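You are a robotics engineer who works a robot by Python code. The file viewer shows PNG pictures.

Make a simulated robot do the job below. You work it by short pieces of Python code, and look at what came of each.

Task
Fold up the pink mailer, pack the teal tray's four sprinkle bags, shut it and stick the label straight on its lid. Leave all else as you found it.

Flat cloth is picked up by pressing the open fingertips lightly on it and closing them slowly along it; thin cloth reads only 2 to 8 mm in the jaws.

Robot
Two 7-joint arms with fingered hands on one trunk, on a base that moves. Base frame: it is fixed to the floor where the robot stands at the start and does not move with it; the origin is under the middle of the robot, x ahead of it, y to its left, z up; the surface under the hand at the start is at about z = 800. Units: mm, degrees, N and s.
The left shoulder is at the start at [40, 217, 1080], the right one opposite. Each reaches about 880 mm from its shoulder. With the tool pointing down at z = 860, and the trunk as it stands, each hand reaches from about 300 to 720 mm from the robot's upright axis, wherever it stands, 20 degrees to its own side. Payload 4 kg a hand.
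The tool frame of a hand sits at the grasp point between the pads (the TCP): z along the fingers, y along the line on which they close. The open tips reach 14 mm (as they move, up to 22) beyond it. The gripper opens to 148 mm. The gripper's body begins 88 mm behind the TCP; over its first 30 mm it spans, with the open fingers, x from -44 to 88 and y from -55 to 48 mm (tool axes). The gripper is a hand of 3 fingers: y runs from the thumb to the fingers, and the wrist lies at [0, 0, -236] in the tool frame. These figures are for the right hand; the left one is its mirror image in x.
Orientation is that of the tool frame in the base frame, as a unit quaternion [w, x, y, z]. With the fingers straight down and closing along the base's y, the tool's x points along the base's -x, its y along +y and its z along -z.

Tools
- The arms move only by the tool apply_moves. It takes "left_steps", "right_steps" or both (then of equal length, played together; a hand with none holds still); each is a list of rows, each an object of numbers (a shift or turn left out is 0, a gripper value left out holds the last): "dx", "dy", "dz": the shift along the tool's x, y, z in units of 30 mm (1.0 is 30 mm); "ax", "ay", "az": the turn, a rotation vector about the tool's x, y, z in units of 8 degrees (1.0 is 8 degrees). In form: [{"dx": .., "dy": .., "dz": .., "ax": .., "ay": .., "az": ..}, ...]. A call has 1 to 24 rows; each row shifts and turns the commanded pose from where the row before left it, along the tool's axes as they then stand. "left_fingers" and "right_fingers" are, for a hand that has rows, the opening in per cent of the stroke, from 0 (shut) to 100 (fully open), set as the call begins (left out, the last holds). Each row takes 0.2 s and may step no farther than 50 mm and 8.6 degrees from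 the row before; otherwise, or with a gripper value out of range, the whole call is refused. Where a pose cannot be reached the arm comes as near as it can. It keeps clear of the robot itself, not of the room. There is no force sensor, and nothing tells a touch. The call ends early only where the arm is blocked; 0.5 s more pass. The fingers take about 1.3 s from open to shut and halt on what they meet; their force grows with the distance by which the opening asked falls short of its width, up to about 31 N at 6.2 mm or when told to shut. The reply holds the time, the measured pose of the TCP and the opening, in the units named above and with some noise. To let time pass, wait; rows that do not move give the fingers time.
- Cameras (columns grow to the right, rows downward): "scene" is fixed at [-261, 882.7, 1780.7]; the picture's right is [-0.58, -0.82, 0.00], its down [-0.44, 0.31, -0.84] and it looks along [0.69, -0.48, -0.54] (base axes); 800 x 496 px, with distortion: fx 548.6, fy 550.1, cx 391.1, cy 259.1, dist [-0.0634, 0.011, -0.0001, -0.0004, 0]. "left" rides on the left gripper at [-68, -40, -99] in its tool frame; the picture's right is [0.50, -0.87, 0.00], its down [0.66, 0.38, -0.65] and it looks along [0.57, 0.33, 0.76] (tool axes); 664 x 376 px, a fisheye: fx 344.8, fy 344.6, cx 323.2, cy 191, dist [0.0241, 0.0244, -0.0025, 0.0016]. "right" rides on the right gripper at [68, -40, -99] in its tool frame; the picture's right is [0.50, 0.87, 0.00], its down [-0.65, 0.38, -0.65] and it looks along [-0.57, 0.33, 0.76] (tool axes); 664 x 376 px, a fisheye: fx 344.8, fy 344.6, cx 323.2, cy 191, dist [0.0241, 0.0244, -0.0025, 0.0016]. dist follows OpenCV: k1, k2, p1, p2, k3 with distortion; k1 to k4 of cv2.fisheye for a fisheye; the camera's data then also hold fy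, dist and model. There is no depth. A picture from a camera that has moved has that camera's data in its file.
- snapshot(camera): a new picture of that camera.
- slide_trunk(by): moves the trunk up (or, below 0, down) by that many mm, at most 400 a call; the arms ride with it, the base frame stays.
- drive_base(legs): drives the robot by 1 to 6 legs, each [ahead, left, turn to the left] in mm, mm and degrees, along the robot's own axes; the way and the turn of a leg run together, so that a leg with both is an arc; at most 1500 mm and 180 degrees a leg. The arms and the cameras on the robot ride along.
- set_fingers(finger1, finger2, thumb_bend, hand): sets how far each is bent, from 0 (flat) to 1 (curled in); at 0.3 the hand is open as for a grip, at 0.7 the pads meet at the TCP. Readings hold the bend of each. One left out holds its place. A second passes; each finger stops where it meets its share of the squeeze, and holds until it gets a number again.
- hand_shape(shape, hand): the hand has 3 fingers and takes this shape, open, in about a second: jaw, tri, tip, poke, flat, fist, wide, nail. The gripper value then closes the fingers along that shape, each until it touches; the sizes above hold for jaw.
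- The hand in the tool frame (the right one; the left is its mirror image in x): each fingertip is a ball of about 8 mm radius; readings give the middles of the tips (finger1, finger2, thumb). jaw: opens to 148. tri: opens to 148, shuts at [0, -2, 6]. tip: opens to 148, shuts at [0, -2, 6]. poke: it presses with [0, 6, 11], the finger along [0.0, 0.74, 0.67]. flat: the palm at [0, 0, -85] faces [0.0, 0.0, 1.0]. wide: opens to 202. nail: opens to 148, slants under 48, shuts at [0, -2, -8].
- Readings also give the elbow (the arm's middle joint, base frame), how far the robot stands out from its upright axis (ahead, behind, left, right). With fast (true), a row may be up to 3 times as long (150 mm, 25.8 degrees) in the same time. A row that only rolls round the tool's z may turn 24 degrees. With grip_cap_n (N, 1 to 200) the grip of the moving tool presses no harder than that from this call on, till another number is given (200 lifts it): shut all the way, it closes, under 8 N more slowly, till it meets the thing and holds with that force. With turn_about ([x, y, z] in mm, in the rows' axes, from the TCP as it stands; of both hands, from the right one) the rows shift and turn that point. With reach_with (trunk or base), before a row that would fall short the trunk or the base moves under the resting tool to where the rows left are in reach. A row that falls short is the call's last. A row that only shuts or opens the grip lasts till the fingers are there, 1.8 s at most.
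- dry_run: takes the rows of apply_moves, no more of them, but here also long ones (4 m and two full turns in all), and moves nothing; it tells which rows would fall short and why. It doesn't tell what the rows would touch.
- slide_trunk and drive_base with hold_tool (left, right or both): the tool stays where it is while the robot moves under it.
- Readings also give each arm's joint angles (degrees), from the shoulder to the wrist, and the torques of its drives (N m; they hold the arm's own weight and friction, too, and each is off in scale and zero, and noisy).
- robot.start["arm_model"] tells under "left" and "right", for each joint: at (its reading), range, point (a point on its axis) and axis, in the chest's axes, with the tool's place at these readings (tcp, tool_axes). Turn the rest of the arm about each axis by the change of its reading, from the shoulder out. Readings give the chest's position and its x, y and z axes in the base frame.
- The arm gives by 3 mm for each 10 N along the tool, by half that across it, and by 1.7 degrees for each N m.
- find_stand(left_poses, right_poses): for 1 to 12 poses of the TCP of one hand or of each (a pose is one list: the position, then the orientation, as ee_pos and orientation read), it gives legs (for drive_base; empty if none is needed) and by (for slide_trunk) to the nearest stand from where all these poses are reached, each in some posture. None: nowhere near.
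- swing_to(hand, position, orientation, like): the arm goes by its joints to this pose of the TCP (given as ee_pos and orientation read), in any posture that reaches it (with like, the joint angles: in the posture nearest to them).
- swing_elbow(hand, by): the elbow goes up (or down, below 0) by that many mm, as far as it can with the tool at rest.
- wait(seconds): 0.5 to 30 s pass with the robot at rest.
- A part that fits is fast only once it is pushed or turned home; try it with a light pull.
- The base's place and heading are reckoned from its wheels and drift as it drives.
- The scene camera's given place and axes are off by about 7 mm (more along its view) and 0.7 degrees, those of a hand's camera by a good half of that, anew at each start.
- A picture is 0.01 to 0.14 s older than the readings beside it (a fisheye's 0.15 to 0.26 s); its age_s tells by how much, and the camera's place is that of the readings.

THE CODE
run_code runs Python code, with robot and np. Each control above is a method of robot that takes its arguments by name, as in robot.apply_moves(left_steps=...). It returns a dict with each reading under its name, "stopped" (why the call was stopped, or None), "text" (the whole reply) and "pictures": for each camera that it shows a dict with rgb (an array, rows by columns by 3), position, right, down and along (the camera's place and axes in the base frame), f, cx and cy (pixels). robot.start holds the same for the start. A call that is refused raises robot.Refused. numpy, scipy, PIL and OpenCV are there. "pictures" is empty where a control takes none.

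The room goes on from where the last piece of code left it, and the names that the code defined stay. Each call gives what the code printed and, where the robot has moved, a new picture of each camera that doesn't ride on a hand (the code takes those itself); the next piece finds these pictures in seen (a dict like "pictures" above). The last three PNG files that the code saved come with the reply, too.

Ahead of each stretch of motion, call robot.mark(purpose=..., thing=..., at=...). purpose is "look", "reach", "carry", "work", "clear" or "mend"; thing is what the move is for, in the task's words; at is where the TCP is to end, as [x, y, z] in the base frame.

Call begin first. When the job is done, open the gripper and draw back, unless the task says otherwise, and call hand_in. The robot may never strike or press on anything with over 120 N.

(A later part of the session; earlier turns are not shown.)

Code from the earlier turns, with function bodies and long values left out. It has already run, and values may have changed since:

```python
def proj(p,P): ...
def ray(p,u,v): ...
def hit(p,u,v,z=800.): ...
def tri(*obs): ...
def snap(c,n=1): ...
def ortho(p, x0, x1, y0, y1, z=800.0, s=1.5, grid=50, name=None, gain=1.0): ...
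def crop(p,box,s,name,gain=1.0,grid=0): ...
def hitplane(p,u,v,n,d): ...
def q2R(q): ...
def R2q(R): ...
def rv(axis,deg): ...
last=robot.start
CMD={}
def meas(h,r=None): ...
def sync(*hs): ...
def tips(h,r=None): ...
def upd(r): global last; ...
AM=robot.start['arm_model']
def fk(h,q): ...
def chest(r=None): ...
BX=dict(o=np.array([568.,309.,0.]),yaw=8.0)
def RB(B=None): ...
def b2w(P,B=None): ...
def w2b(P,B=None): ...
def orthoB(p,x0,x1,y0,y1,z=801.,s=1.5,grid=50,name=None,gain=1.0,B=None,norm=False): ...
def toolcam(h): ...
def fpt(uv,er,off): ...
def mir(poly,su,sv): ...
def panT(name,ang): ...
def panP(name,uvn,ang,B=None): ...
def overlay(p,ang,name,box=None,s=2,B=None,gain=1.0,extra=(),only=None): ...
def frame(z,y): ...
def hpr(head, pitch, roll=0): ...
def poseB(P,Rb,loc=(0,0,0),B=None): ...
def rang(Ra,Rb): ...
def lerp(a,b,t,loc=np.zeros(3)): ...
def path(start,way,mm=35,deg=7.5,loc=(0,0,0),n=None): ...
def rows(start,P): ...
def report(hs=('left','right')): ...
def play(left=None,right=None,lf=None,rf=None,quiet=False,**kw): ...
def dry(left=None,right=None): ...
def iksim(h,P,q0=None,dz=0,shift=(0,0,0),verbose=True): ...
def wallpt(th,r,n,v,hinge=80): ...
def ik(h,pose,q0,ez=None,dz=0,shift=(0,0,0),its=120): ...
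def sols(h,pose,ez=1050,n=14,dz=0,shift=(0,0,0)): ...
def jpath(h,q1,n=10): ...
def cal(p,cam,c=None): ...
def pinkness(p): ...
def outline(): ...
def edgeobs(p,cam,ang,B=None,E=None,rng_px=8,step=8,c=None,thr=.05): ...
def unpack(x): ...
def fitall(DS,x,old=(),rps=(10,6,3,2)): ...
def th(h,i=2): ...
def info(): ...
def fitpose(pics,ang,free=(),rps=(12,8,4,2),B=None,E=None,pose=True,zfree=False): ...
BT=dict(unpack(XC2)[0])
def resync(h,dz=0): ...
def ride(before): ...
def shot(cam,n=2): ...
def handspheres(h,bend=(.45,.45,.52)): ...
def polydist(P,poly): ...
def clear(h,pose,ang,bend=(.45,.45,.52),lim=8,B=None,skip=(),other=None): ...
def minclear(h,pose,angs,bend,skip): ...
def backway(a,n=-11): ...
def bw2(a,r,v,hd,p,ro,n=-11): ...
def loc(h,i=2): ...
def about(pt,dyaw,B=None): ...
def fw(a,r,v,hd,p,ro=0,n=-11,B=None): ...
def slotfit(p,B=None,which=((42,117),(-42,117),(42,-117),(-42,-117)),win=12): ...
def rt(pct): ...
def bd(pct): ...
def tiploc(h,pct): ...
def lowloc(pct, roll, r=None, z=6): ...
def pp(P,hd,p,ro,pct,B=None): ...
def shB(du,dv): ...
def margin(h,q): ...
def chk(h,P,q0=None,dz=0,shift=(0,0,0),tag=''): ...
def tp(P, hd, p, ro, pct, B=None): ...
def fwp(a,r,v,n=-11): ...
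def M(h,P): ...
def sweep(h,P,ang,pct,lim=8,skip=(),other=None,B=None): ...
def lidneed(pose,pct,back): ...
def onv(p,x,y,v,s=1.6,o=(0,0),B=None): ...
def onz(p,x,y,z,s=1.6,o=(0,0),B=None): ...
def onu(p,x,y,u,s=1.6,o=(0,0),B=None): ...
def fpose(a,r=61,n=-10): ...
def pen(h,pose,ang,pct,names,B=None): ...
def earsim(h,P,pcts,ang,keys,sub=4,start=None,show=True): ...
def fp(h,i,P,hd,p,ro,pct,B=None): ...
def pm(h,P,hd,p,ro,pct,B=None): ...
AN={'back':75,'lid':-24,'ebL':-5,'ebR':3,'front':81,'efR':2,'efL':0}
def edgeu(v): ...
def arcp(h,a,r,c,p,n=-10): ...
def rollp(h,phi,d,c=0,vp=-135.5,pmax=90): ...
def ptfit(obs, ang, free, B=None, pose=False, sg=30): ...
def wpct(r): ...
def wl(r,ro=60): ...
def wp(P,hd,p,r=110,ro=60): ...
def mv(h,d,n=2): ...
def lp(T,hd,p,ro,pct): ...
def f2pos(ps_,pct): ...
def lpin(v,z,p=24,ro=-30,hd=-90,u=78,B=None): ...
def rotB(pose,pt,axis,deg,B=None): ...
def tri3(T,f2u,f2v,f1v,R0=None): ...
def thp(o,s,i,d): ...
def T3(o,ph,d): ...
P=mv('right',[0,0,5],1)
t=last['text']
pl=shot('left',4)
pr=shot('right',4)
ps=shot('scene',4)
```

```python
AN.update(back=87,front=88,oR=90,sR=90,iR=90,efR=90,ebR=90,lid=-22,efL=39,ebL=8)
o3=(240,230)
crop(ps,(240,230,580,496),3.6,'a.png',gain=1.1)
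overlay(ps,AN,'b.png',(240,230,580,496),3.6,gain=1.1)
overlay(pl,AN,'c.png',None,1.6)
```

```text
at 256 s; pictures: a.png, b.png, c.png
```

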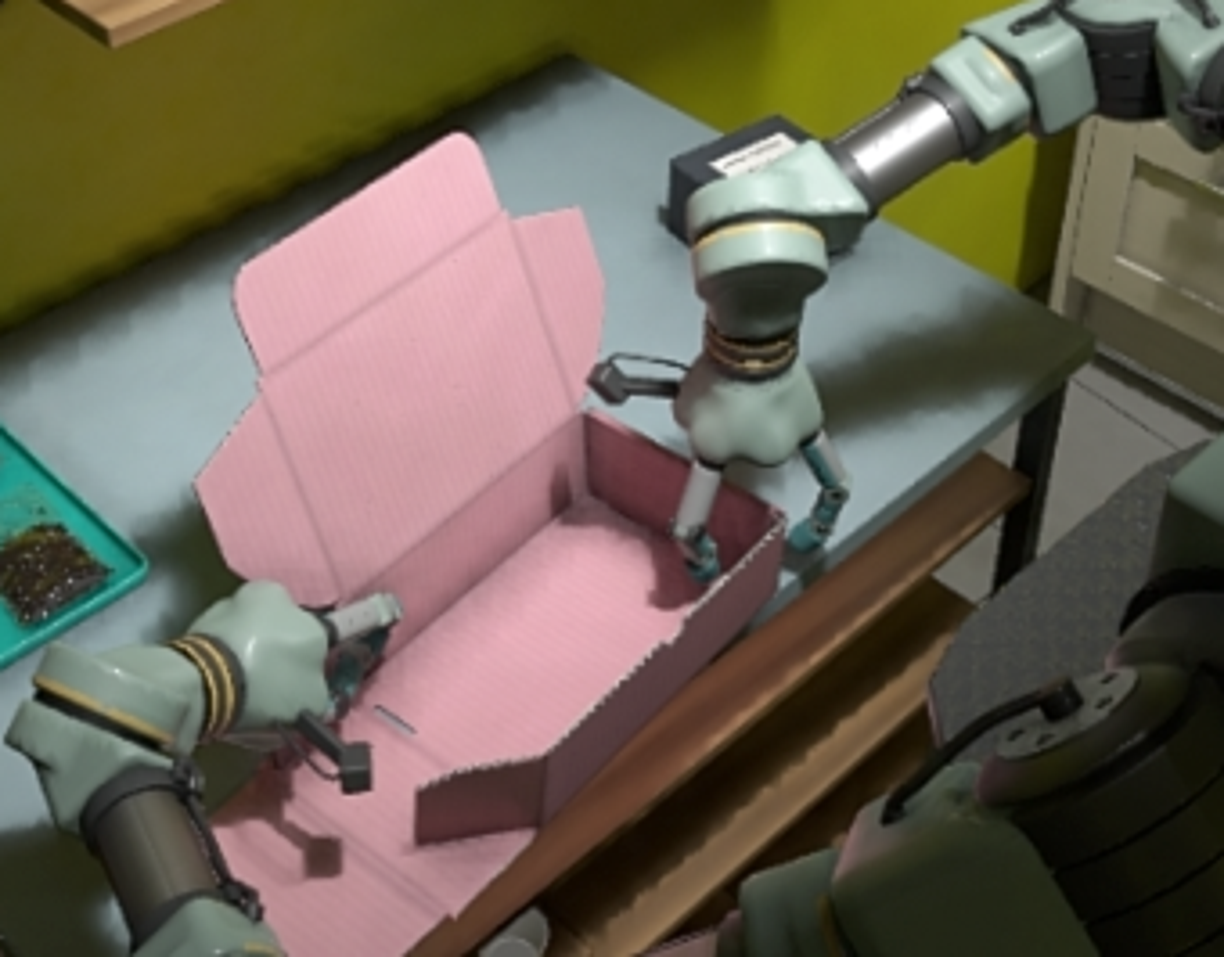

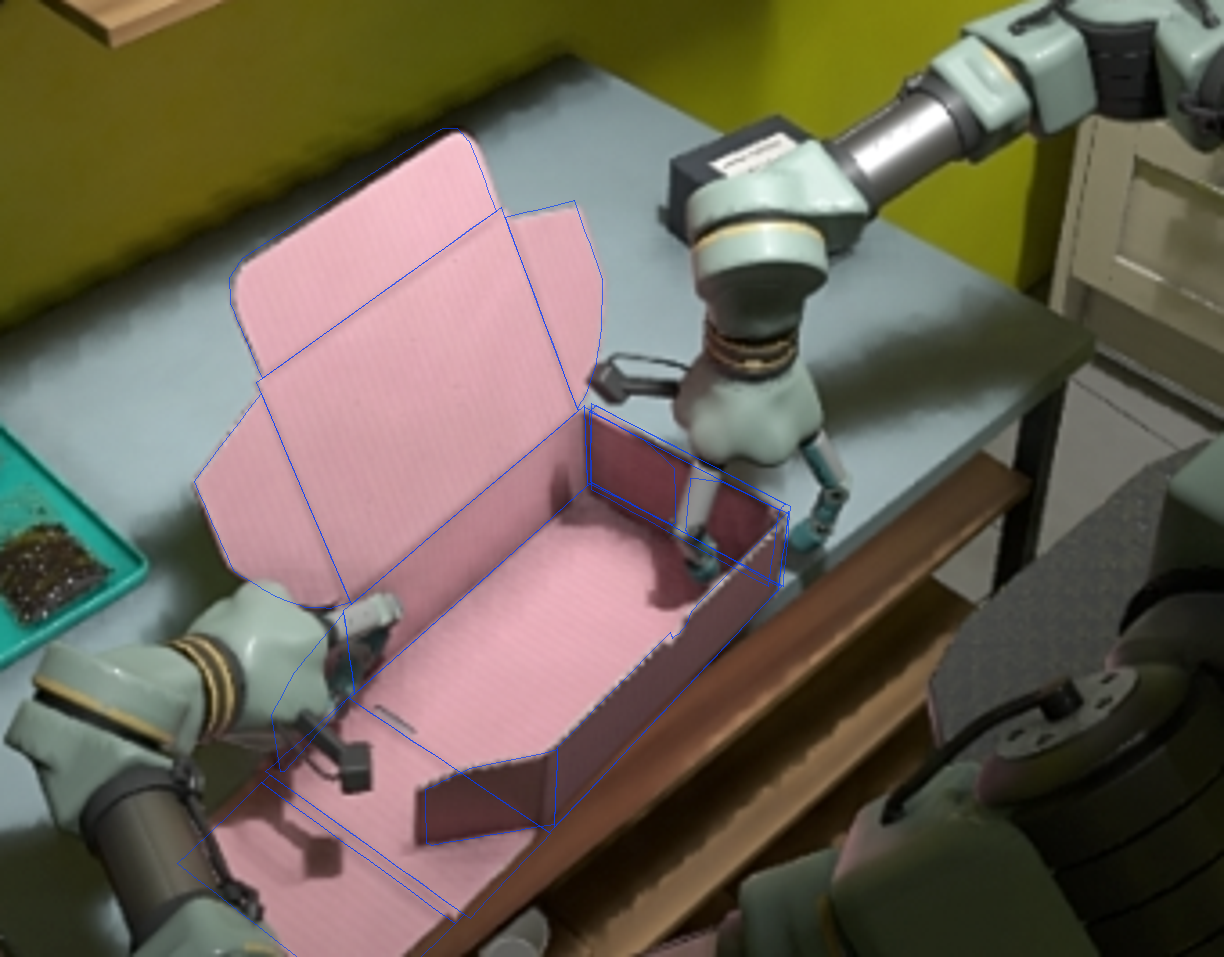

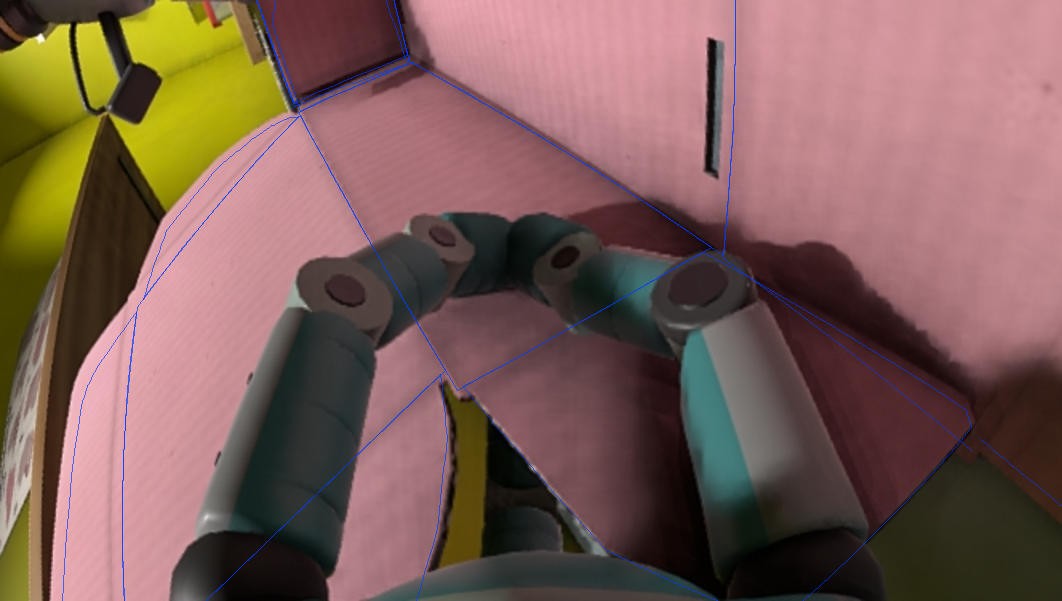

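```python
obs=[(ps,'front',(-153.5,120),(543,758),3.6,o3),(ps,'front',(-80,120),(540,826),3.6,o3),(ps,'front',(-153.5,-120),(783,524),3.6,o3),
(ps,'floor',(58,117.5),(377,707),3.6,o3),(ps,'floor',(26,117.5),(415,731),3.6,o3),(ps,'wL',(281,177),(195,484),3.6,o3),(ps,'wR',(281,-177),(580,208),3.6,o3),
(ps,'efL',(-84,196),(416,843),3.6,o3),(ps,'efL',(-135,196),(416,790),3.6,o3),(ps,'oL',(-81,197.5),(456,917),3.6,o3),
(pl,'floor',(26,117.5),(716,40),1.6,(0,0)),(pl,'floor',(58,117.5),(712,177),1.6,(0,0)),(pl,'back',(152.5,120),(468,398),1.6,(0,0)),(pl,'back',(152.5,-120),(301,112),1.6,(0,0)),(pl,'ebL',(84,196),(975,425),1.6,(0,0))]
Bn,an=ptfit(obs,AN,['front','back','lid','efL','ebL'],pose=True)
print(w2b(Bn['o'],BT),Bn['yaw']-BT['yaw'])
print([round(edgeu(v)) for v in (-124,0,124,200,270)])
print(w2b(np.array(last['chest position'])),w2b(np.array(last['chest position']),BT))
```

```text
[-0.9  2.3 -1.2] {'front': 89.2, 'back': 85.2, 'lid': -18.0, 'efL': 40.1, 'ebL': 10.3} [[1.7, -2.6], [2.2, 1.2], [1.4, -2.2], [0.9, 0.5], [0.8, 1.2], [-0.3, -1.6], [0.7, -1.7], [0.8, 0.4], [0.1, -0.5], [1.4, 0.8], [0.4, 1.8], [-0.3, -1.3], [-3.1, 2.6], [-1.8, -1.0], [0.8, 0.3]]
[-104.1   52.     0. ] 6.325093236030707
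[-80, -63, -47, -37, -27]
[-508.1   18.4 1189. ] [-609.     1.4 1189. ]
at 256 s; pictures: none, as the robot has not moved
```

```python
BX.update(Bn);AN.update(an);AN['iR']=90
print(AM['left']['range'])
HOLD=pp((0,-30,810),90,60,-180,42)
RW=[poseB([-46,-122,890],hpr(90,84,-180)),pp((-25,-100,893),90,72,-180,42),pp((-3,-55,875),90,62,-180,42),pp((0,-32,830),90,60,-180,42)]
PR=path(CMD['right'],RW,mm=30)+path(RW[-1],[HOLD],n=2)
Lnow=(meas('left')[0],meas('left')[1],(.7,.7,.7))
sweep('right',PR,AN,42,lim=10,other=Lnow);qR=chk('right',PR)
# left exit
L0=CMD['left'];L1=(L0[0]+[0,0,8],L0[1]);L2=(L1[0]-L1[1][:,2]*95,L1[1])
PX=path(L0,[L1],n=2)+path(L1,[L2],mm=30)
sweep('left',PX,AN,18,lim=4);q=chk('left',PX);print(w2b(L2[0]))
for p in PX: print(w2b(p[0]+tiploc('left',18)@p[1].T).round().tolist())
LP=62
for hd in (90,100,110,115):
    p=fp('left',0,(100,-184,832),hd,22,-180,LP)
    print(hd,w2b(p[0]+tiploc('left',LP)@p[1].T).round().tolist())
    mid1=poseB([70,235,905],hpr(-95,28,45));mid2=poseB([62,235,900],hpr(-100,26,115))
    P=path(L2,[mid1,mid2,p]);chk('left',P,q)
```

```text
[[-66.0, 170.0], [-23.0, 147.0], [-147.0, 147.0], [2.0, 144.0], [-164.0, 164.0], [-164.0, 164.0], [-172.0, 172.0]]
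right 9 {'f1T~oR': (8, 1), 'f2T~oR': (8, 1), 'f1T~sR': (6, 2), 'f2T~sR': (6, 2), 'f2T~efR': (10, 2), 'f1T~iR': (6, 2), 'f2T~iR': (6, 2), 'f12~floor': (3, 8), 'f1T~floor': (0, 8), 'f22~floor': (3, 8), 'f2T~floor': (0, 8), 'f12~table': (6, 8), 'f1T~table': (3, 8), 'f22~table': (6, 8), 'f2T~table': (3, 8)}
 right n 9 worst 0.0 marg 41 qend [  73.   18.  -92.   81. -103.   65.  -59.] elb [-174. -346. 1085.] minelbz 1085
left 6 {'f2T~back': (-1, 2), 'th0~ebL': (3, 0), 'palm~ebL': (0, 0), 'f22~back': (2, 2), 'f22~ebL': (2, 2), 'f2T~ebL': (0, 2), 'f22~wL': (2, 3), 'f2T~wL': (3, 3), 'th2~ebL': (3, 4)}
 left n 6 worst 0.0 marg 61 qend [ 47.  49. -46.  69. -81.  85.  93.] elb [-213.  448. 1030.] minelbz 982
[ 69.1 184.3 893.3]
[[60.0, 87.0, 856.0], [94.0, 95.0, 845.0], [65.0, 104.0, 824.0]]
[[60.0, 87.0, 860.0], [94.0, 95.0, 849.0], [65.0, 104.0, 828.0]]
[[59.0, 108.0, 871.0], [93.0, 116.0, 860.0], [64.0, 125.0, 839.0]]
[[58.0, 129.0, 882.0], [92.0, 136.0, 871.0], [63.0, 146.0, 850.0]]
[[57.0, 150.0, 894.0], [91.0, 157.0, 882.0], [62.0, 167.0, 862.0]]
[[56.0, 171.0, 905.0], [90.0, 178.0, 894.0], [61.0, 188.0, 873.0]]
90 [[100.0, 184.0, 832.0], [7.0, 184.0, 832.0], [53.0, 154.0, 907.0]]
 left n 28 worst 0.0 marg 43 qend [  47.   49.  -57.   62.  -66.   84. -122.] elb [-211.  443. 1025.] minelbz 1025
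100 [[100.0, 184.0, 832.0], [8.0, 200.0, 832.0], [49.0, 162.0, 907.0]]
 left n 28 worst 0.0 marg 32 qend [  55.   42.  -65.   45.  -73.  104. -140.] elb [-173.  406. 1038.] minelbz 1034
110 [[100.0, 184.0, 832.0], [12.0, 216.0, 832.0], [46.0, 172.0, 907.0]]
 left n 29 worst 18.6 marg 1 qend [  66.   28.  -85.   10.  -83.  137. -171.] elb [-121.  318. 1055.] minelbz 1034
115 [[100.0, 184.0, 832.0], [15.0, 223.0, 832.0], [45.0, 176.0, 907.0]]
 left n 29 worst 37.2 marg 1 qend [  67.   31.  -85.   19.  -80.  132. -165.] elb [-124.  338. 1065.] minelbz 1034
at 256 s; pictures: none, as the robot has not moved
```

```python
RW=[poseB([-46,-122,896],hpr(90,84,-180)),pp((-25,-105,899),90,72,-180,42),pp((-3,-60,884),90,62,-180,42),pp((0,-32,830),90,60,-180,42)]
HOLD=pp((0,-30,805),90,60,-180,42)
PR=path(CMD['right'],RW,mm=30)+path(RW[-1],[pp((0,-30,813),90,60,-180,42)],n=2)+[HOLD]
sweep('right',PR[:-1],AN,42,lim=10,other=Lnow)
L1=(L0[0]+RB()@np.array([2,0,8.]),L0[1]);L2=(L1[0]+RB()@np.array([-3,108,38.]),L1[1])
PX=path(L0,[L1],n=2)+[L1]+path(L1,[L2],mm=30)
sweep('left',PX[1:],AN,22,lim=5);q=chk('left',PX);print(w2b(L2[0]))
S0=fp('left',0,(101,-212,838),97,22,-180,LP)
mid1=poseB([62,232,896],hpr(-93,26,40));mid2=poseB([56,225,882],hpr(-95,24,115))
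PRo=path(L2,[mid1,mid2,S0],deg=8.2)
sweep('left',PRo,AN,LP,lim=15);q=chk('left',PRo,q)
EW=[fp('left',0,(97,-184,832),99,22,-180,LP),fp('left',0,(80,-181,832),100,22,-180,LP),fp('left',0,(60,-178,832),100,22,-180,LP),fp('left',0,(48,-166,832),98,22,-180,LP),
 pm('left',(1,-140,831),92,22,-180,LP),pm('left',(1,-115,830),90,22,-180,LP),pm('left',(1,-97,830),90,22,-180,LP)]
PE=path(S0,EW,mm=14,deg=5)
chk('left',PE,q);o=earsim('left',PE,[LP]*len(PE),AN,['ebL','efL'],start=S0)
sweep('left',PE[-2:],o[-1],LP,lim=25,other=(HOLD[0],HOLD[1],bd(42)))
```

```text
right 10 {'f1T~oR': (9, 1), 'f2T~oR': (9, 1), 'f1T~sR': (9, 1), 'f2T~sR': (10, 1), 'f12~floor': (6, 9), 'f1T~floor': (3, 9), 'f22~floor': (6, 9), 'f2T~floor': (3, 9), 'f12~table': (9, 9), 'f1T~table': (6, 9), 'f22~table': (9, 9), 'f2T~table': (6, 9)}
left 6 {'th0~ebL': (1, 0), 'palm~ebL': (1, 0), 'f2T~back': (5, 2), 'f2T~ebL': (5, 2), 'th1~ebL': (1, 3), 'th2~ebL': (-3, 4), 'thT~ebL': (-1, 4)}
 left n 7 worst 0.0 marg 61 qend [ 48.  50. -48.  64. -79.  88.  87.] elb [-212.  451. 1036.] minelbz 983
[ 72.1 208.6 886.5]
left 25 {}
 left n 25 worst 0.0 marg 34 qend [  54.   45.  -61.   46.  -74.  104. -138.] elb [-185.  423. 1039.] minelbz 1038
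 left n 12 worst 0.0 marg 35 qend [  35.   47.  -47.   85.  -75.   67. -100.] elb [-243.  441.  985.] minelbz 985
62 [  7. 211. 835.] [ 99. 198. 835.] {'ebL': np.float64(10.346646766028858), 'efL': np.float64(40.123289938423845)} {}
62 [  5. 199. 832.] [ 97. 185. 832.] {'ebL': np.float64(10.346646766028858), 'efL': np.float64(40.123289938423845)} {}
62 [ -7. 198. 832.] [ 85. 182. 832.] {'ebL': np.float64(10.346646766028858), 'efL': np.float64(40.123289938423845)} {}
62 [-20. 196. 832.] [ 72. 180. 832.] {'ebL': np.float64(19.346646766028858), 'efL': np.float64(40.123289938423845)} {}
62 [-33. 193. 832.] [ 59. 177. 832.] {'ebL': np.float64(31.346646766028858), 'efL': np.float64(40.123289938423845)} {}
62 [-42. 182. 832.] [ 50. 168. 832.] {'ebL': np.float64(43.346646766028854), 'efL': np.float64(40.123289938423845)} {}
62 [-45. 168. 832.] [ 48. 158. 832.] {'ebL': np.float64(53.346646766028854), 'efL': np.float64(46.123289938423845)} {}
62 [-45. 153. 831.] [ 48. 147. 831.] {'ebL': np.float64(64.34664676602885), 'efL': np.float64(58.123289938423845)} {}
62 [-46. 138. 831.] [ 48. 135. 831.] {'ebL': np.float64(80.34664676602885), 'efL': np.float64(76.12328993842385)} {}
62 [-46. 124. 830.] [ 48. 123. 830.] {'ebL': np.float64(100.34664676602885), 'efL': np.float64(99.12328993842385)} {}
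62 [-46. 110. 830.] [ 48. 110. 830.] {'ebL': np.float64(120.34664676602885), 'efL': np.float64(121.12328993842385)} {}
62 [-46.  97. 830.] [ 48.  97. 830.] {'ebL': np.float64(136.34664676602887), 'efL': np.float64(136.12328993842385)} {}
left 2 {'f12~floor': (20, 0), 'f1T~floor': (20, 0), 'f22~floor': (20, 0), 'f2T~floor': (20, 0), 'f21~front': (18, 1), 'f22~front': (18, 1), 'f11~back': (18, 1), 'f12~back': (18, 1), 'f21~efL': (14, 1), 'f22~efL': (2, 1), 'f2T~efL': (0, 1), 'f11~ebL': (14, 1), 'f12~ebL': (2, 1), 'f1T~ebL': (0, 1), 'cam~wL': (14, 1), 'f12~oL': (21, 0), 'f1T~oL': (24, 0), 'f22~oL': (21, 0), 'f2T~oL': (24, 0), 'f12~table': (22, 0), 'f1T~table': (23, 0), 'f22~table': (22, 0), 'f2T~table': (23, 0)}
at 256 s; pictures: none, as the robot has not moved
```

```python
robot.mark(purpose='reach',thing='floor of the pink mailer, to hold it down',at=[float(x) for x in HOLD[0]])
play(right=PR);print(w2b(tips('right')).round(1))
L2=(L1[0]+RB()@np.array([-12,104,46.]),L1[1])
PX=path(L0,[L1],n=2)+[L1]+path(L1,[L2],mm=30)
sweep('left',PX[3:],AN,22,lim=5)
robot.mark(purpose='clear',thing='back wall of the pink mailer',at=[float(x) for x in L2[0]])
play(left=PX,lf=22);report(('right',))
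ps=shot('scene');pl=shot('left')
overlay(ps,AN,'a.png',(240,230,580,496),3.6,gain=1.1);overlay(pl,AN,'b.png',None,1.6)
```

```text
right tcp_b [ -0.4 -18.8 825.8] err [-0.4 -2.7  5.8] rot 0.6 q [71.3, 19.4, -88.8, 82.8, -107.8, 68.6, -57.5] open 63.6
[[ 32.6 -32.5 812.4]
 [-35.5 -31.1 812.3]
 [  0.2  18.2 839.5]]
left 4 {'f2T~back': (2, 0), 'f2T~ebL': (2, 0)}
left tcp_b [ 61.1 200.7 894.4] err [-1.9 -3.9 -0.1] rot 0.4 q [41.2, 49.4, -36.2, 71.8, -88.2, 89.7, 93.5] open 31.9
right tcp_b [ -0.1 -16.3 828. ] err [-0.1 -0.2  8. ] rot 0.7 q [71.5, 19.3, -88.8, 82.9, -107.5, 68.9, -57.6] open 63.5
at 261 s; pictures: scene, a.png, b.png
```

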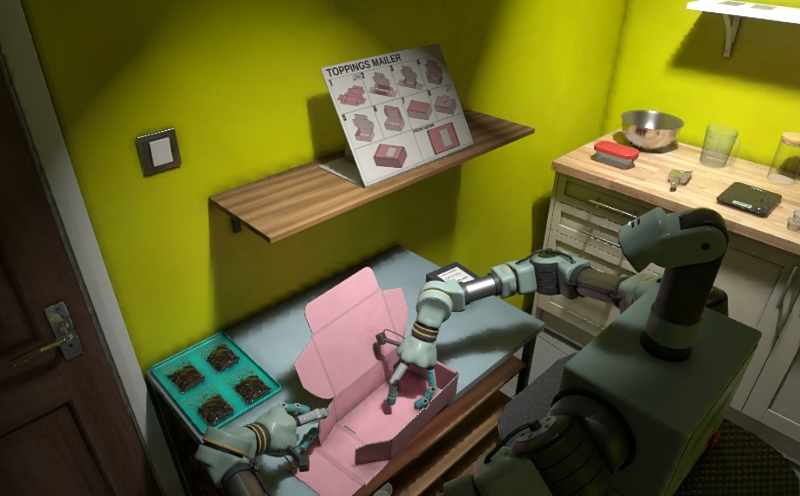

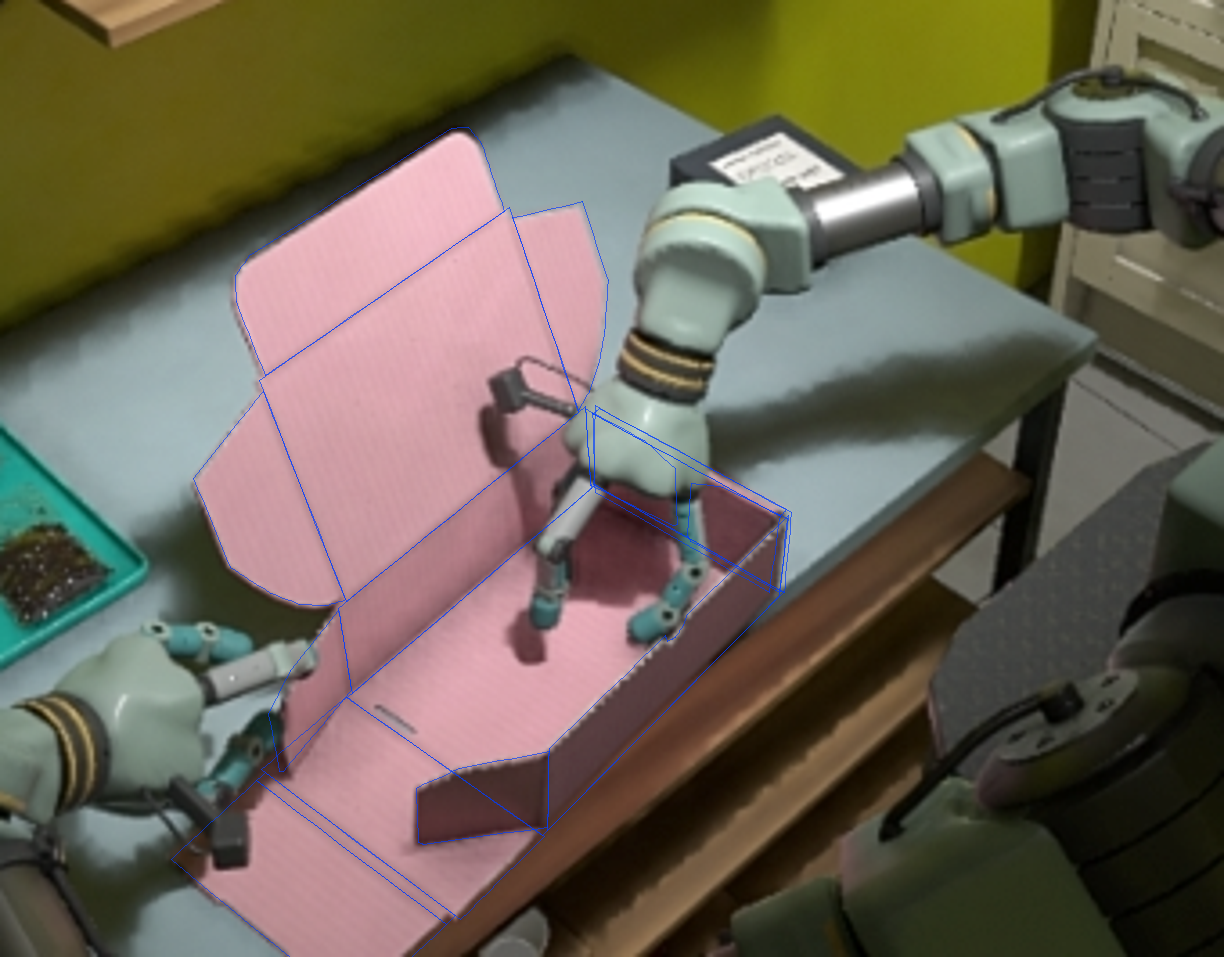

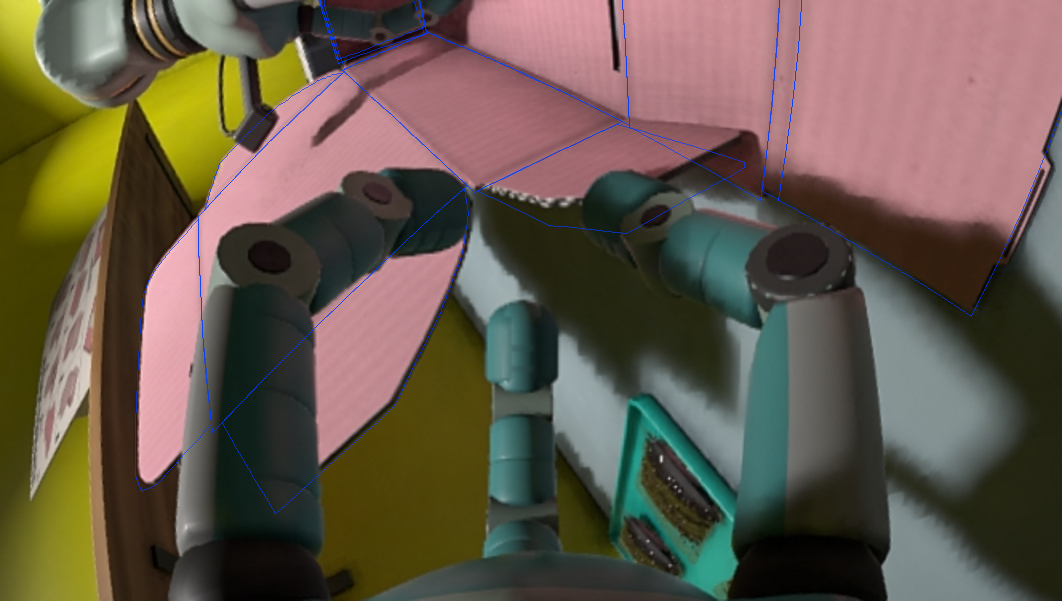

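```python
AN['ebL']=20
S0=fp('left',0,(92,-208,838),97,22,-180,LP)
mid1=poseB([56,230,896],hpr(-93,26,40));mid2=poseB([50,224,882],hpr(-95,24,115))
PRo=path(CMD['left'],[mid1,mid2,S0],deg=8.2)
sweep('left',PRo,AN,LP,lim=15);q=chk('left',PRo)
robot.mark(purpose='reach',thing='left ears of the pink mailer',at=[float(x) for x in S0[0]])
play(left=PRo,lf=LP)
ps=shot('scene');pl=shot('left')
overlay(ps,AN,'a.png',(240,230,580,496),3.6,gain=1.1);overlay(pl,AN,'b.png',None,1.6);print(w2b(tips('left')).round())
```

```text
left 25 {}
 left n 25 worst 0.0 marg 38 qend [  51.   47.  -58.   52.  -74.  101. -134.] elb [-196.  434. 1033.] minelbz 1021
left tcp_b [ 45.9 208.  866. ] err [ 0.8 -1.2  0.8] rot 0.6 q [45.3, 45.1, -43.4, 54.7, -86.1, 105.3, -131.9] open 91.8
[[ 93. 206. 839.]
 [  1. 219. 838.]
 [ 43. 182. 913.]]
at 267 s; pictures: scene, a.png, b.png
```

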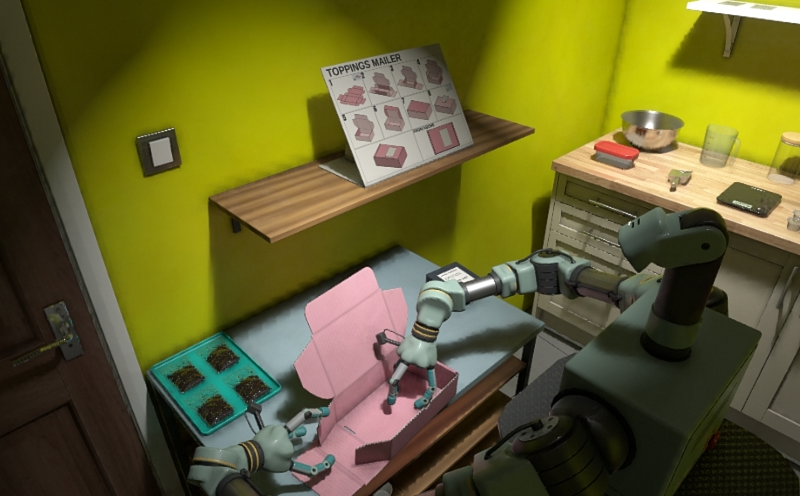

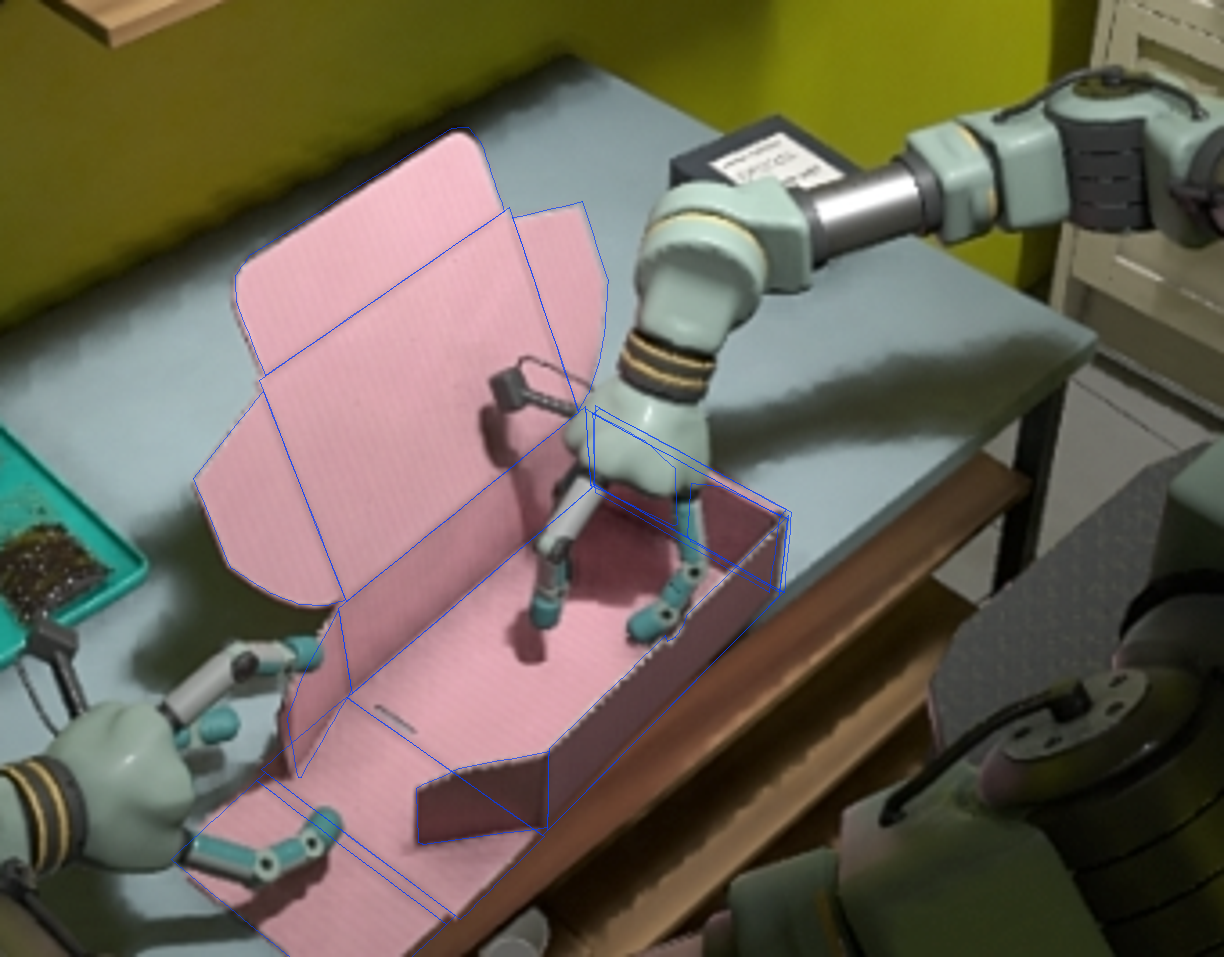

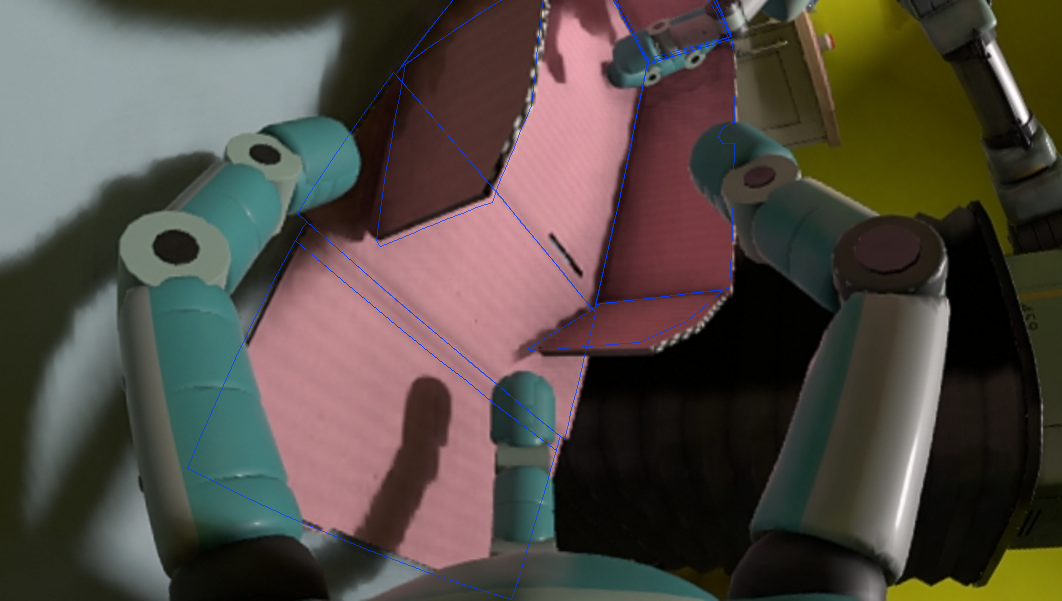

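```python
AN['efL']=37
EW=[fp('left',0,(88,-186,832),99,22,-180,LP),fp('left',0,(72,-183,832),101,22,-180,LP),fp('left',0,(56,-180,832),101,22,-180,LP),fp('left',0,(46,-169,832),99,22,-180,LP),
 pm('left',(1,-140,831),92,22,-180,LP),pm('left',(1,-115,830),90,22,-180,LP),pm('left',(1,-97,830),90,22,-180,LP)]
PE=path(CMD['left'],EW,mm=13,deg=5)
chk('left',PE);o=earsim('left',PE,[LP]*len(PE),AN,['ebL','efL'],start=S0)
robot.mark(purpose='work',thing='left ears of the pink mailer',at=[float(x) for x in PE[-1][0]])
play(left=PE);upd(robot.wait(seconds=4));AN.update(ebL=136,efL=136)
ps=shot('scene');pl=shot('left')
overlay(ps,AN,'a.png',(240,230,580,496),3.6,gain=1.1);overlay(pl,AN,'b.png',None,1.6);print(w2b(tips('left')).round())
```

```text
left n 12 worst 0.0 marg 39 qend [ 34.  46. -44.  86. -78.  69. -99.] elb [-246.  438.  978.] minelbz 978
62 [ -3. 209. 835.] [ 90. 195. 835.] {'ebL': 20, 'efL': 37} {}
62 [ -7. 201. 832.] [ 85. 185. 832.] {'ebL': 20, 'efL': 37} {}
62 [-19. 201. 832.] [ 72. 183. 832.] {'ebL': 20, 'efL': 37} {}
62 [-32. 199. 832.] [ 60. 181. 832.] {'ebL': 29, 'efL': 37} {}
62 [-41. 190. 832.] [ 51. 174. 832.] {'ebL': 39, 'efL': 37} {}
62 [-46. 178. 832.] [ 46. 165. 832.] {'ebL': 48, 'efL': 39} {}
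62 [-46. 164. 832.] [ 47. 155. 832.] {'ebL': 57, 'efL': 48} {}
62 [-46. 149. 831.] [ 47. 144. 831.] {'ebL': 68, 'efL': 62} {}
62 [-46. 136. 831.] [ 48. 133. 831.] {'ebL': 84, 'efL': 80} {}
62 [-46. 122. 830.] [ 48. 121. 830.] {'ebL': 103, 'efL': 102} {}
62 [-46. 109. 830.] [ 48. 109. 830.] {'ebL': 122, 'efL': 122} {}
62 [-46.  97. 830.] [ 48.  97. 830.] {'ebL': 137, 'efL': 136} {}
left tcp_b [  4.1  92.6 856.6] err [ 3.1  0.2 -0.6] rot 0.8 q [29.2, 41.5, -33.0, 86.3, -89.5, 76.5, -97.3] open 89.9
[[ 52.  97. 830.]
 [-43.  99. 830.]
 [  4.  67. 903.]]
at 275 s; pictures: scene, a.png, b.png
```

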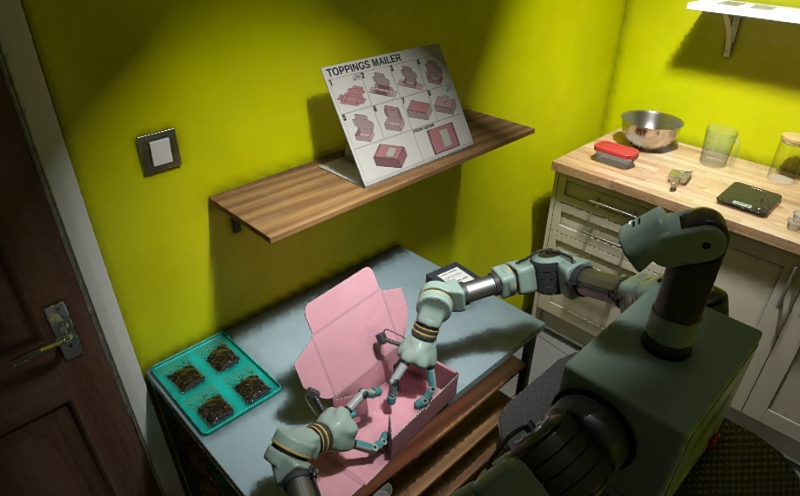

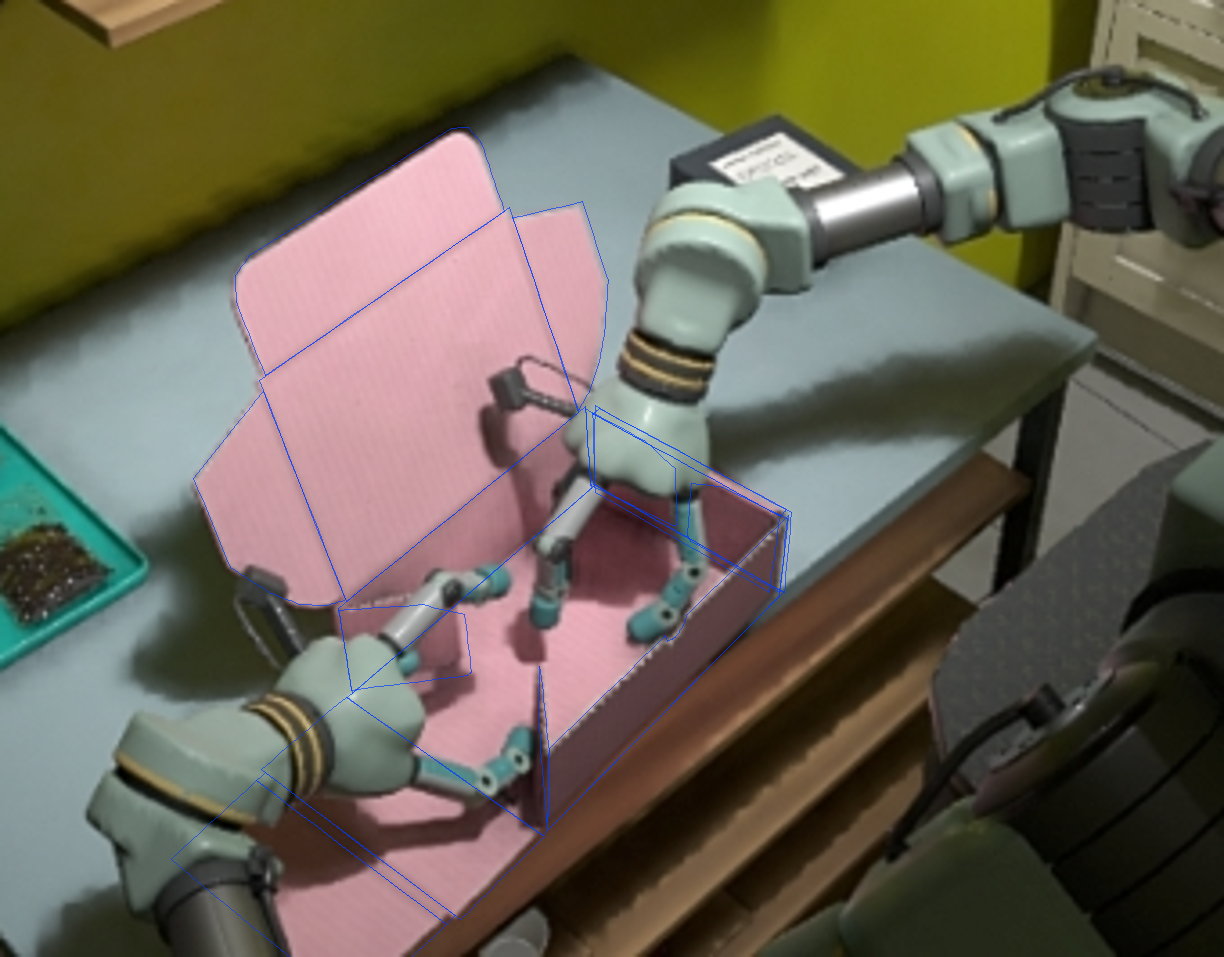

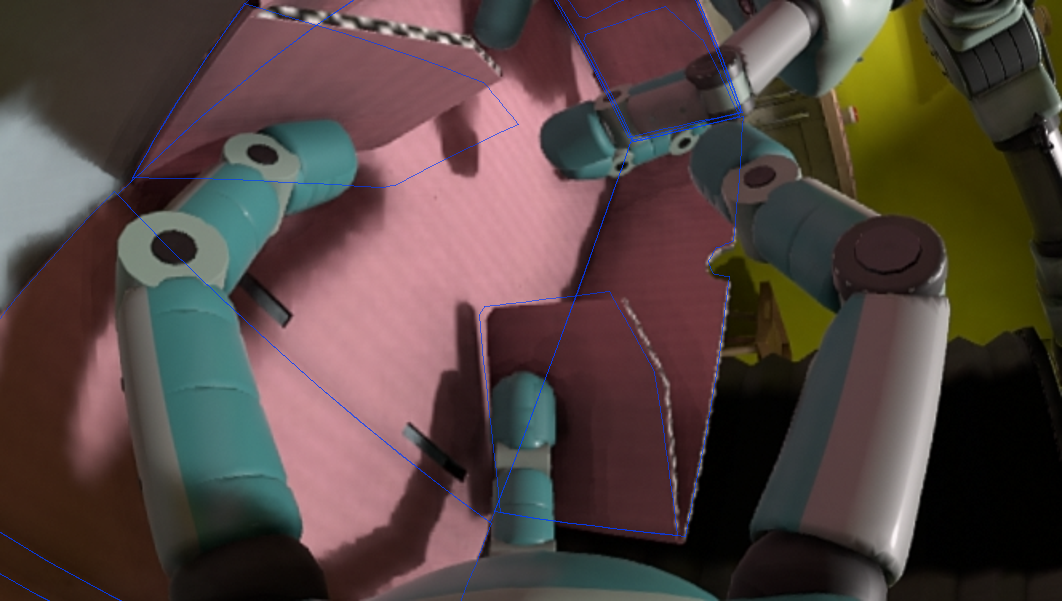

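```python
print([round(edgeu(v)) for v in (124,200,262,300,360,450)])
def f2p(u,v,z,hd,p,dr): return fp('left',1,(u,-v,z),hd,p,-180+dr,LP)
def f2a(a,r,hd,p,dr,u=-55,n=-9.5):
    t=np.radians(a);return f2p(u,124.5+r*np.cos(t)-n*np.sin(t),801+r*np.sin(t)+n*np.cos(t),hd,p,dr)
for dr in (-17,17):print(dr,w2b(f2p(-55,262,787,72,14,dr)[0]+tiploc('left',LP)@f2p(-55,262,787,72,14,dr)[1].T).round().tolist())
AE=dict(AN,ebL=80,efL=80)
DR=17 if w2b(f2p(-55,262,787,72,14,17)[0]+f2p(-55,262,787,72,14,17)[1]@tiploc('left',LP)[0])[2]>790 else -17
W1=[pm('left',(1,-150,832),90,22,-180,LP),f2p(-50,230,835,82,19,DR*.4),f2p(-58,292,822,73,15,DR*.9),f2p(-58,297,800,71,14,DR*1.05),f2p(-57,293,787,71,14,DR*1.1)]
P1=path(CMD['left'],W1[:2],mm=28)+path(W1[1],W1[2:],mm=20)
sweep('left',P1[2:],AE,LP,lim=14);q=chk('left',P1)
W2=[f2p(-55,263,786,71,14,DR*1.1)]
P2=path(W1[-1],W2,mm=15);sweep('left',P2,AE,LP,lim=14);q=chk('left',P2,q)
W3=[f2a(3,138,71,14,DR*.9),f2a(12,137,73,14,0),f2a(22,136,82,14,0),f2a(32,135,90,13,0),f2a(44,134,90,10,0),f2a(56,133,90,6,0),f2a(68,132,90,2,0),f2a(80,130,90,-2,0),f2a(88,128,90,-5,0)]
P3=path(W2[-1],W3,mm=16,deg=6,loc=tiploc('left',LP)[1]);q=chk('left',P3,q)
for p in P3:
    T=w2b(p[0]+tiploc('left',LP)@p[1].T);d=T[1,1:]-[124.5,801];a=np.degrees(np.arctan2(d[1],d[0])+np.arcsin(9.5/np.linalg.norm(d)))
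    print(round(a),T.round().tolist(),clear('left',p,dict(AE,oL=max(a,0),ebL=90,efL=90),bd(LP),lim=6,other=(HOLD[0],HOLD[1],bd(42))))
```

```text
[-48, -40, -33, -29, -22, -12]
-17 [[32.0, 283.0, 813.0], [-55.0, 262.0, 787.0], [-28.0, 248.0, 875.0]]
17 [[28.0, 296.0, 761.0], [-55.0, 262.0, 787.0], [15.0, 268.0, 849.0]]
left 9 {'f2T~iL': (11, 7), 'f11~table': (12, 8), 'f12~table': (8, 8), 'f1T~table': (9, 8)}
 left n 11 worst 0.0 marg 33 qend [   3.   48.   -2.   74.  -78.   87. -139.] elb [-366.  477.  948.] minelbz 948
left 3 {'f22~iL': (4, 1), 'f2T~iL': (5, 1), 'f11~table': (11, 1), 'f12~table': (7, 1), 'f1T~table': (8, 0), 'f12~iL': (11, 2), 'f1T~iL': (8, 2), 'f21~iL': (8, 2)}
 left n 3 worst 0.0 marg 34 qend [   3.   45.   -0.   78.  -82.   84. -134.] elb [-369.  462.  932.] minelbz 932
 left n 15 worst 0.0 marg 44 qend [  22.   41.  -16.   80.  -70.   91. -114.] elb [-284.  425.  938.] minelbz 937
4 [[33.0, 287.0, 822.0], [-55.0, 263.0, 801.0], [-23.0, 250.0, 888.0]] {'f21~iL': 5, 'f22~iL': -1, 'f2T~iL': 0}
7 [[34.0, 287.0, 822.0], [-55.0, 262.0, 809.0], [-15.0, 253.0, 893.0]] {'f1T~iL': 4, 'f21~iL': 5, 'f22~iL': -1, 'f2T~iL': 0}
11 [[34.0, 288.0, 821.0], [-55.0, 261.0, 817.0], [-7.0, 255.0, 897.0]] {'f21~iL': 5, 'f22~iL': -1, 'f2T~iL': 0}
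16 [[36.0, 280.0, 828.0], [-55.0, 258.0, 828.0], [-5.0, 250.0, 907.0]] {'f22~iL': -1, 'f2T~iL': 0}
21 [[37.0, 269.0, 841.0], [-55.0, 255.0, 841.0], [-6.0, 242.0, 920.0]] {'f1T~iL': 5, 'f22~iL': 0, 'f2T~iL': 0}
27 [[38.0, 256.0, 853.0], [-55.0, 249.0, 853.0], [-7.0, 234.0, 932.0]] {'f12~iL': 4, 'f1T~iL': 3, 'f22~iL': 1, 'f2T~iL': 0}
33 [[38.0, 243.0, 866.0], [-55.0, 243.0, 866.0], [-8.0, 225.0, 944.0]] {'f12~iL': 2, 'f1T~iL': 0, 'f22~iL': 2, 'f2T~iL': 0}
39 [[38.0, 234.0, 878.0], [-55.0, 234.0, 878.0], [-8.0, 218.0, 957.0]] {'f12~iL': 3, 'f1T~iL': 0, 'f22~iL': 3, 'f2T~iL': 0}
46 [[38.0, 224.0, 890.0], [-55.0, 224.0, 890.0], [-8.0, 211.0, 970.0]] {'f12~iL': 3, 'f1T~iL': 0, 'f22~iL': 3, 'f2T~iL': 0}
53 [[38.0, 212.0, 901.0], [-55.0, 212.0, 901.0], [-8.0, 202.0, 981.0]] {'f12~iL': 4, 'f1T~iL': 0, 'f22~iL': 4, 'f2T~iL': 0}
60 [[38.0, 200.0, 910.0], [-55.0, 200.0, 910.0], [-8.0, 193.0, 991.0]] {'f12~iL': 5, 'f1T~iL': 0, 'f22~iL': 5, 'f2T~iL': 0}
67 [[38.0, 186.0, 918.0], [-55.0, 186.0, 918.0], [-8.0, 182.0, 999.0]] {'f12~iL': 5, 'f1T~iL': 0, 'f22~iL': 5, 'f2T~iL': 0}
74 [[38.0, 170.0, 923.0], [-55.0, 170.0, 923.0], [-8.0, 170.0, 1004.0]] {'f12~iL': 6, 'f1T~iL': 0, 'f22~iL': 6, 'f2T~iL': 0}
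81 [[38.0, 155.0, 927.0], [-55.0, 155.0, 927.0], [-8.0, 158.0, 1008.0]] {'f12~iL': 6, 'f1T~iL': 0, 'f22~iL': 6, 'f2T~iL': 0}
88 [[38.0, 138.0, 929.0], [-55.0, 138.0, 929.0], [-8.0, 146.0, 1009.0]] {'f12~iL': 5, 'f1T~iL': 0, 'f22~iL': 5, 'f2T~iL': 0}
at 275 s; pictures: none, as the robot has not moved
```

```python
W1=[pm('left',(1,-150,832),90,22,-180,LP),f2p(-50,230,835,81,19,DR*.4),f2p(-58,293,822,70,15,DR*.9),f2p(-58,298,800,68,14,DR*1.1),f2p(-57,295,786,68,14,DR*1.15)]
P1=path(CMD['left'],W1[:2],mm=26)+path(W1[1],W1[2:],mm=20)
sweep('left',P1[2:],AE,LP,lim=14);q=chk('left',P1)
robot.mark(purpose='reach',thing='left side flap of the pink mailer',at=[float(x) for x in P1[-1][0]])
play(left=P1);AN.update(ebL=80,efL=80)
ps=shot('scene');pl=shot('left')
overlay(ps,AN,'a.png',(240,230,580,496),3.6,gain=1.1)
ex=[b2w([edgeu(v),v,799.3]) for v in range(100,340,20)]
overlay(pl,AN,'b.png',None,1.6,extra=ex);print(w2b(tips('left')).round())
```

```text
left 10 {'f2T~iL': (12, 8), 'f11~table': (12, 9), 'f12~table': (8, 9), 'f1T~table': (9, 9)}
 left n 12 worst 0.0 marg 35 qend [   0.   48.    1.   76.  -78.   83. -137.] elb [-379.  477.  944.] minelbz 944
left tcp_b [-21.3 303.5 828.8] err [ 1.7 -0.8  1.6] rot 0.5 q [-0.3, 52.4, -5.7, 78.1, -67.5, 76.1, -138.5] open 92.1
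[[ 29. 320. 819.]
 [-55. 294. 787.]
 [-31. 280. 876.]]
at 277 s; pictures: scene, a.png, b.png
```

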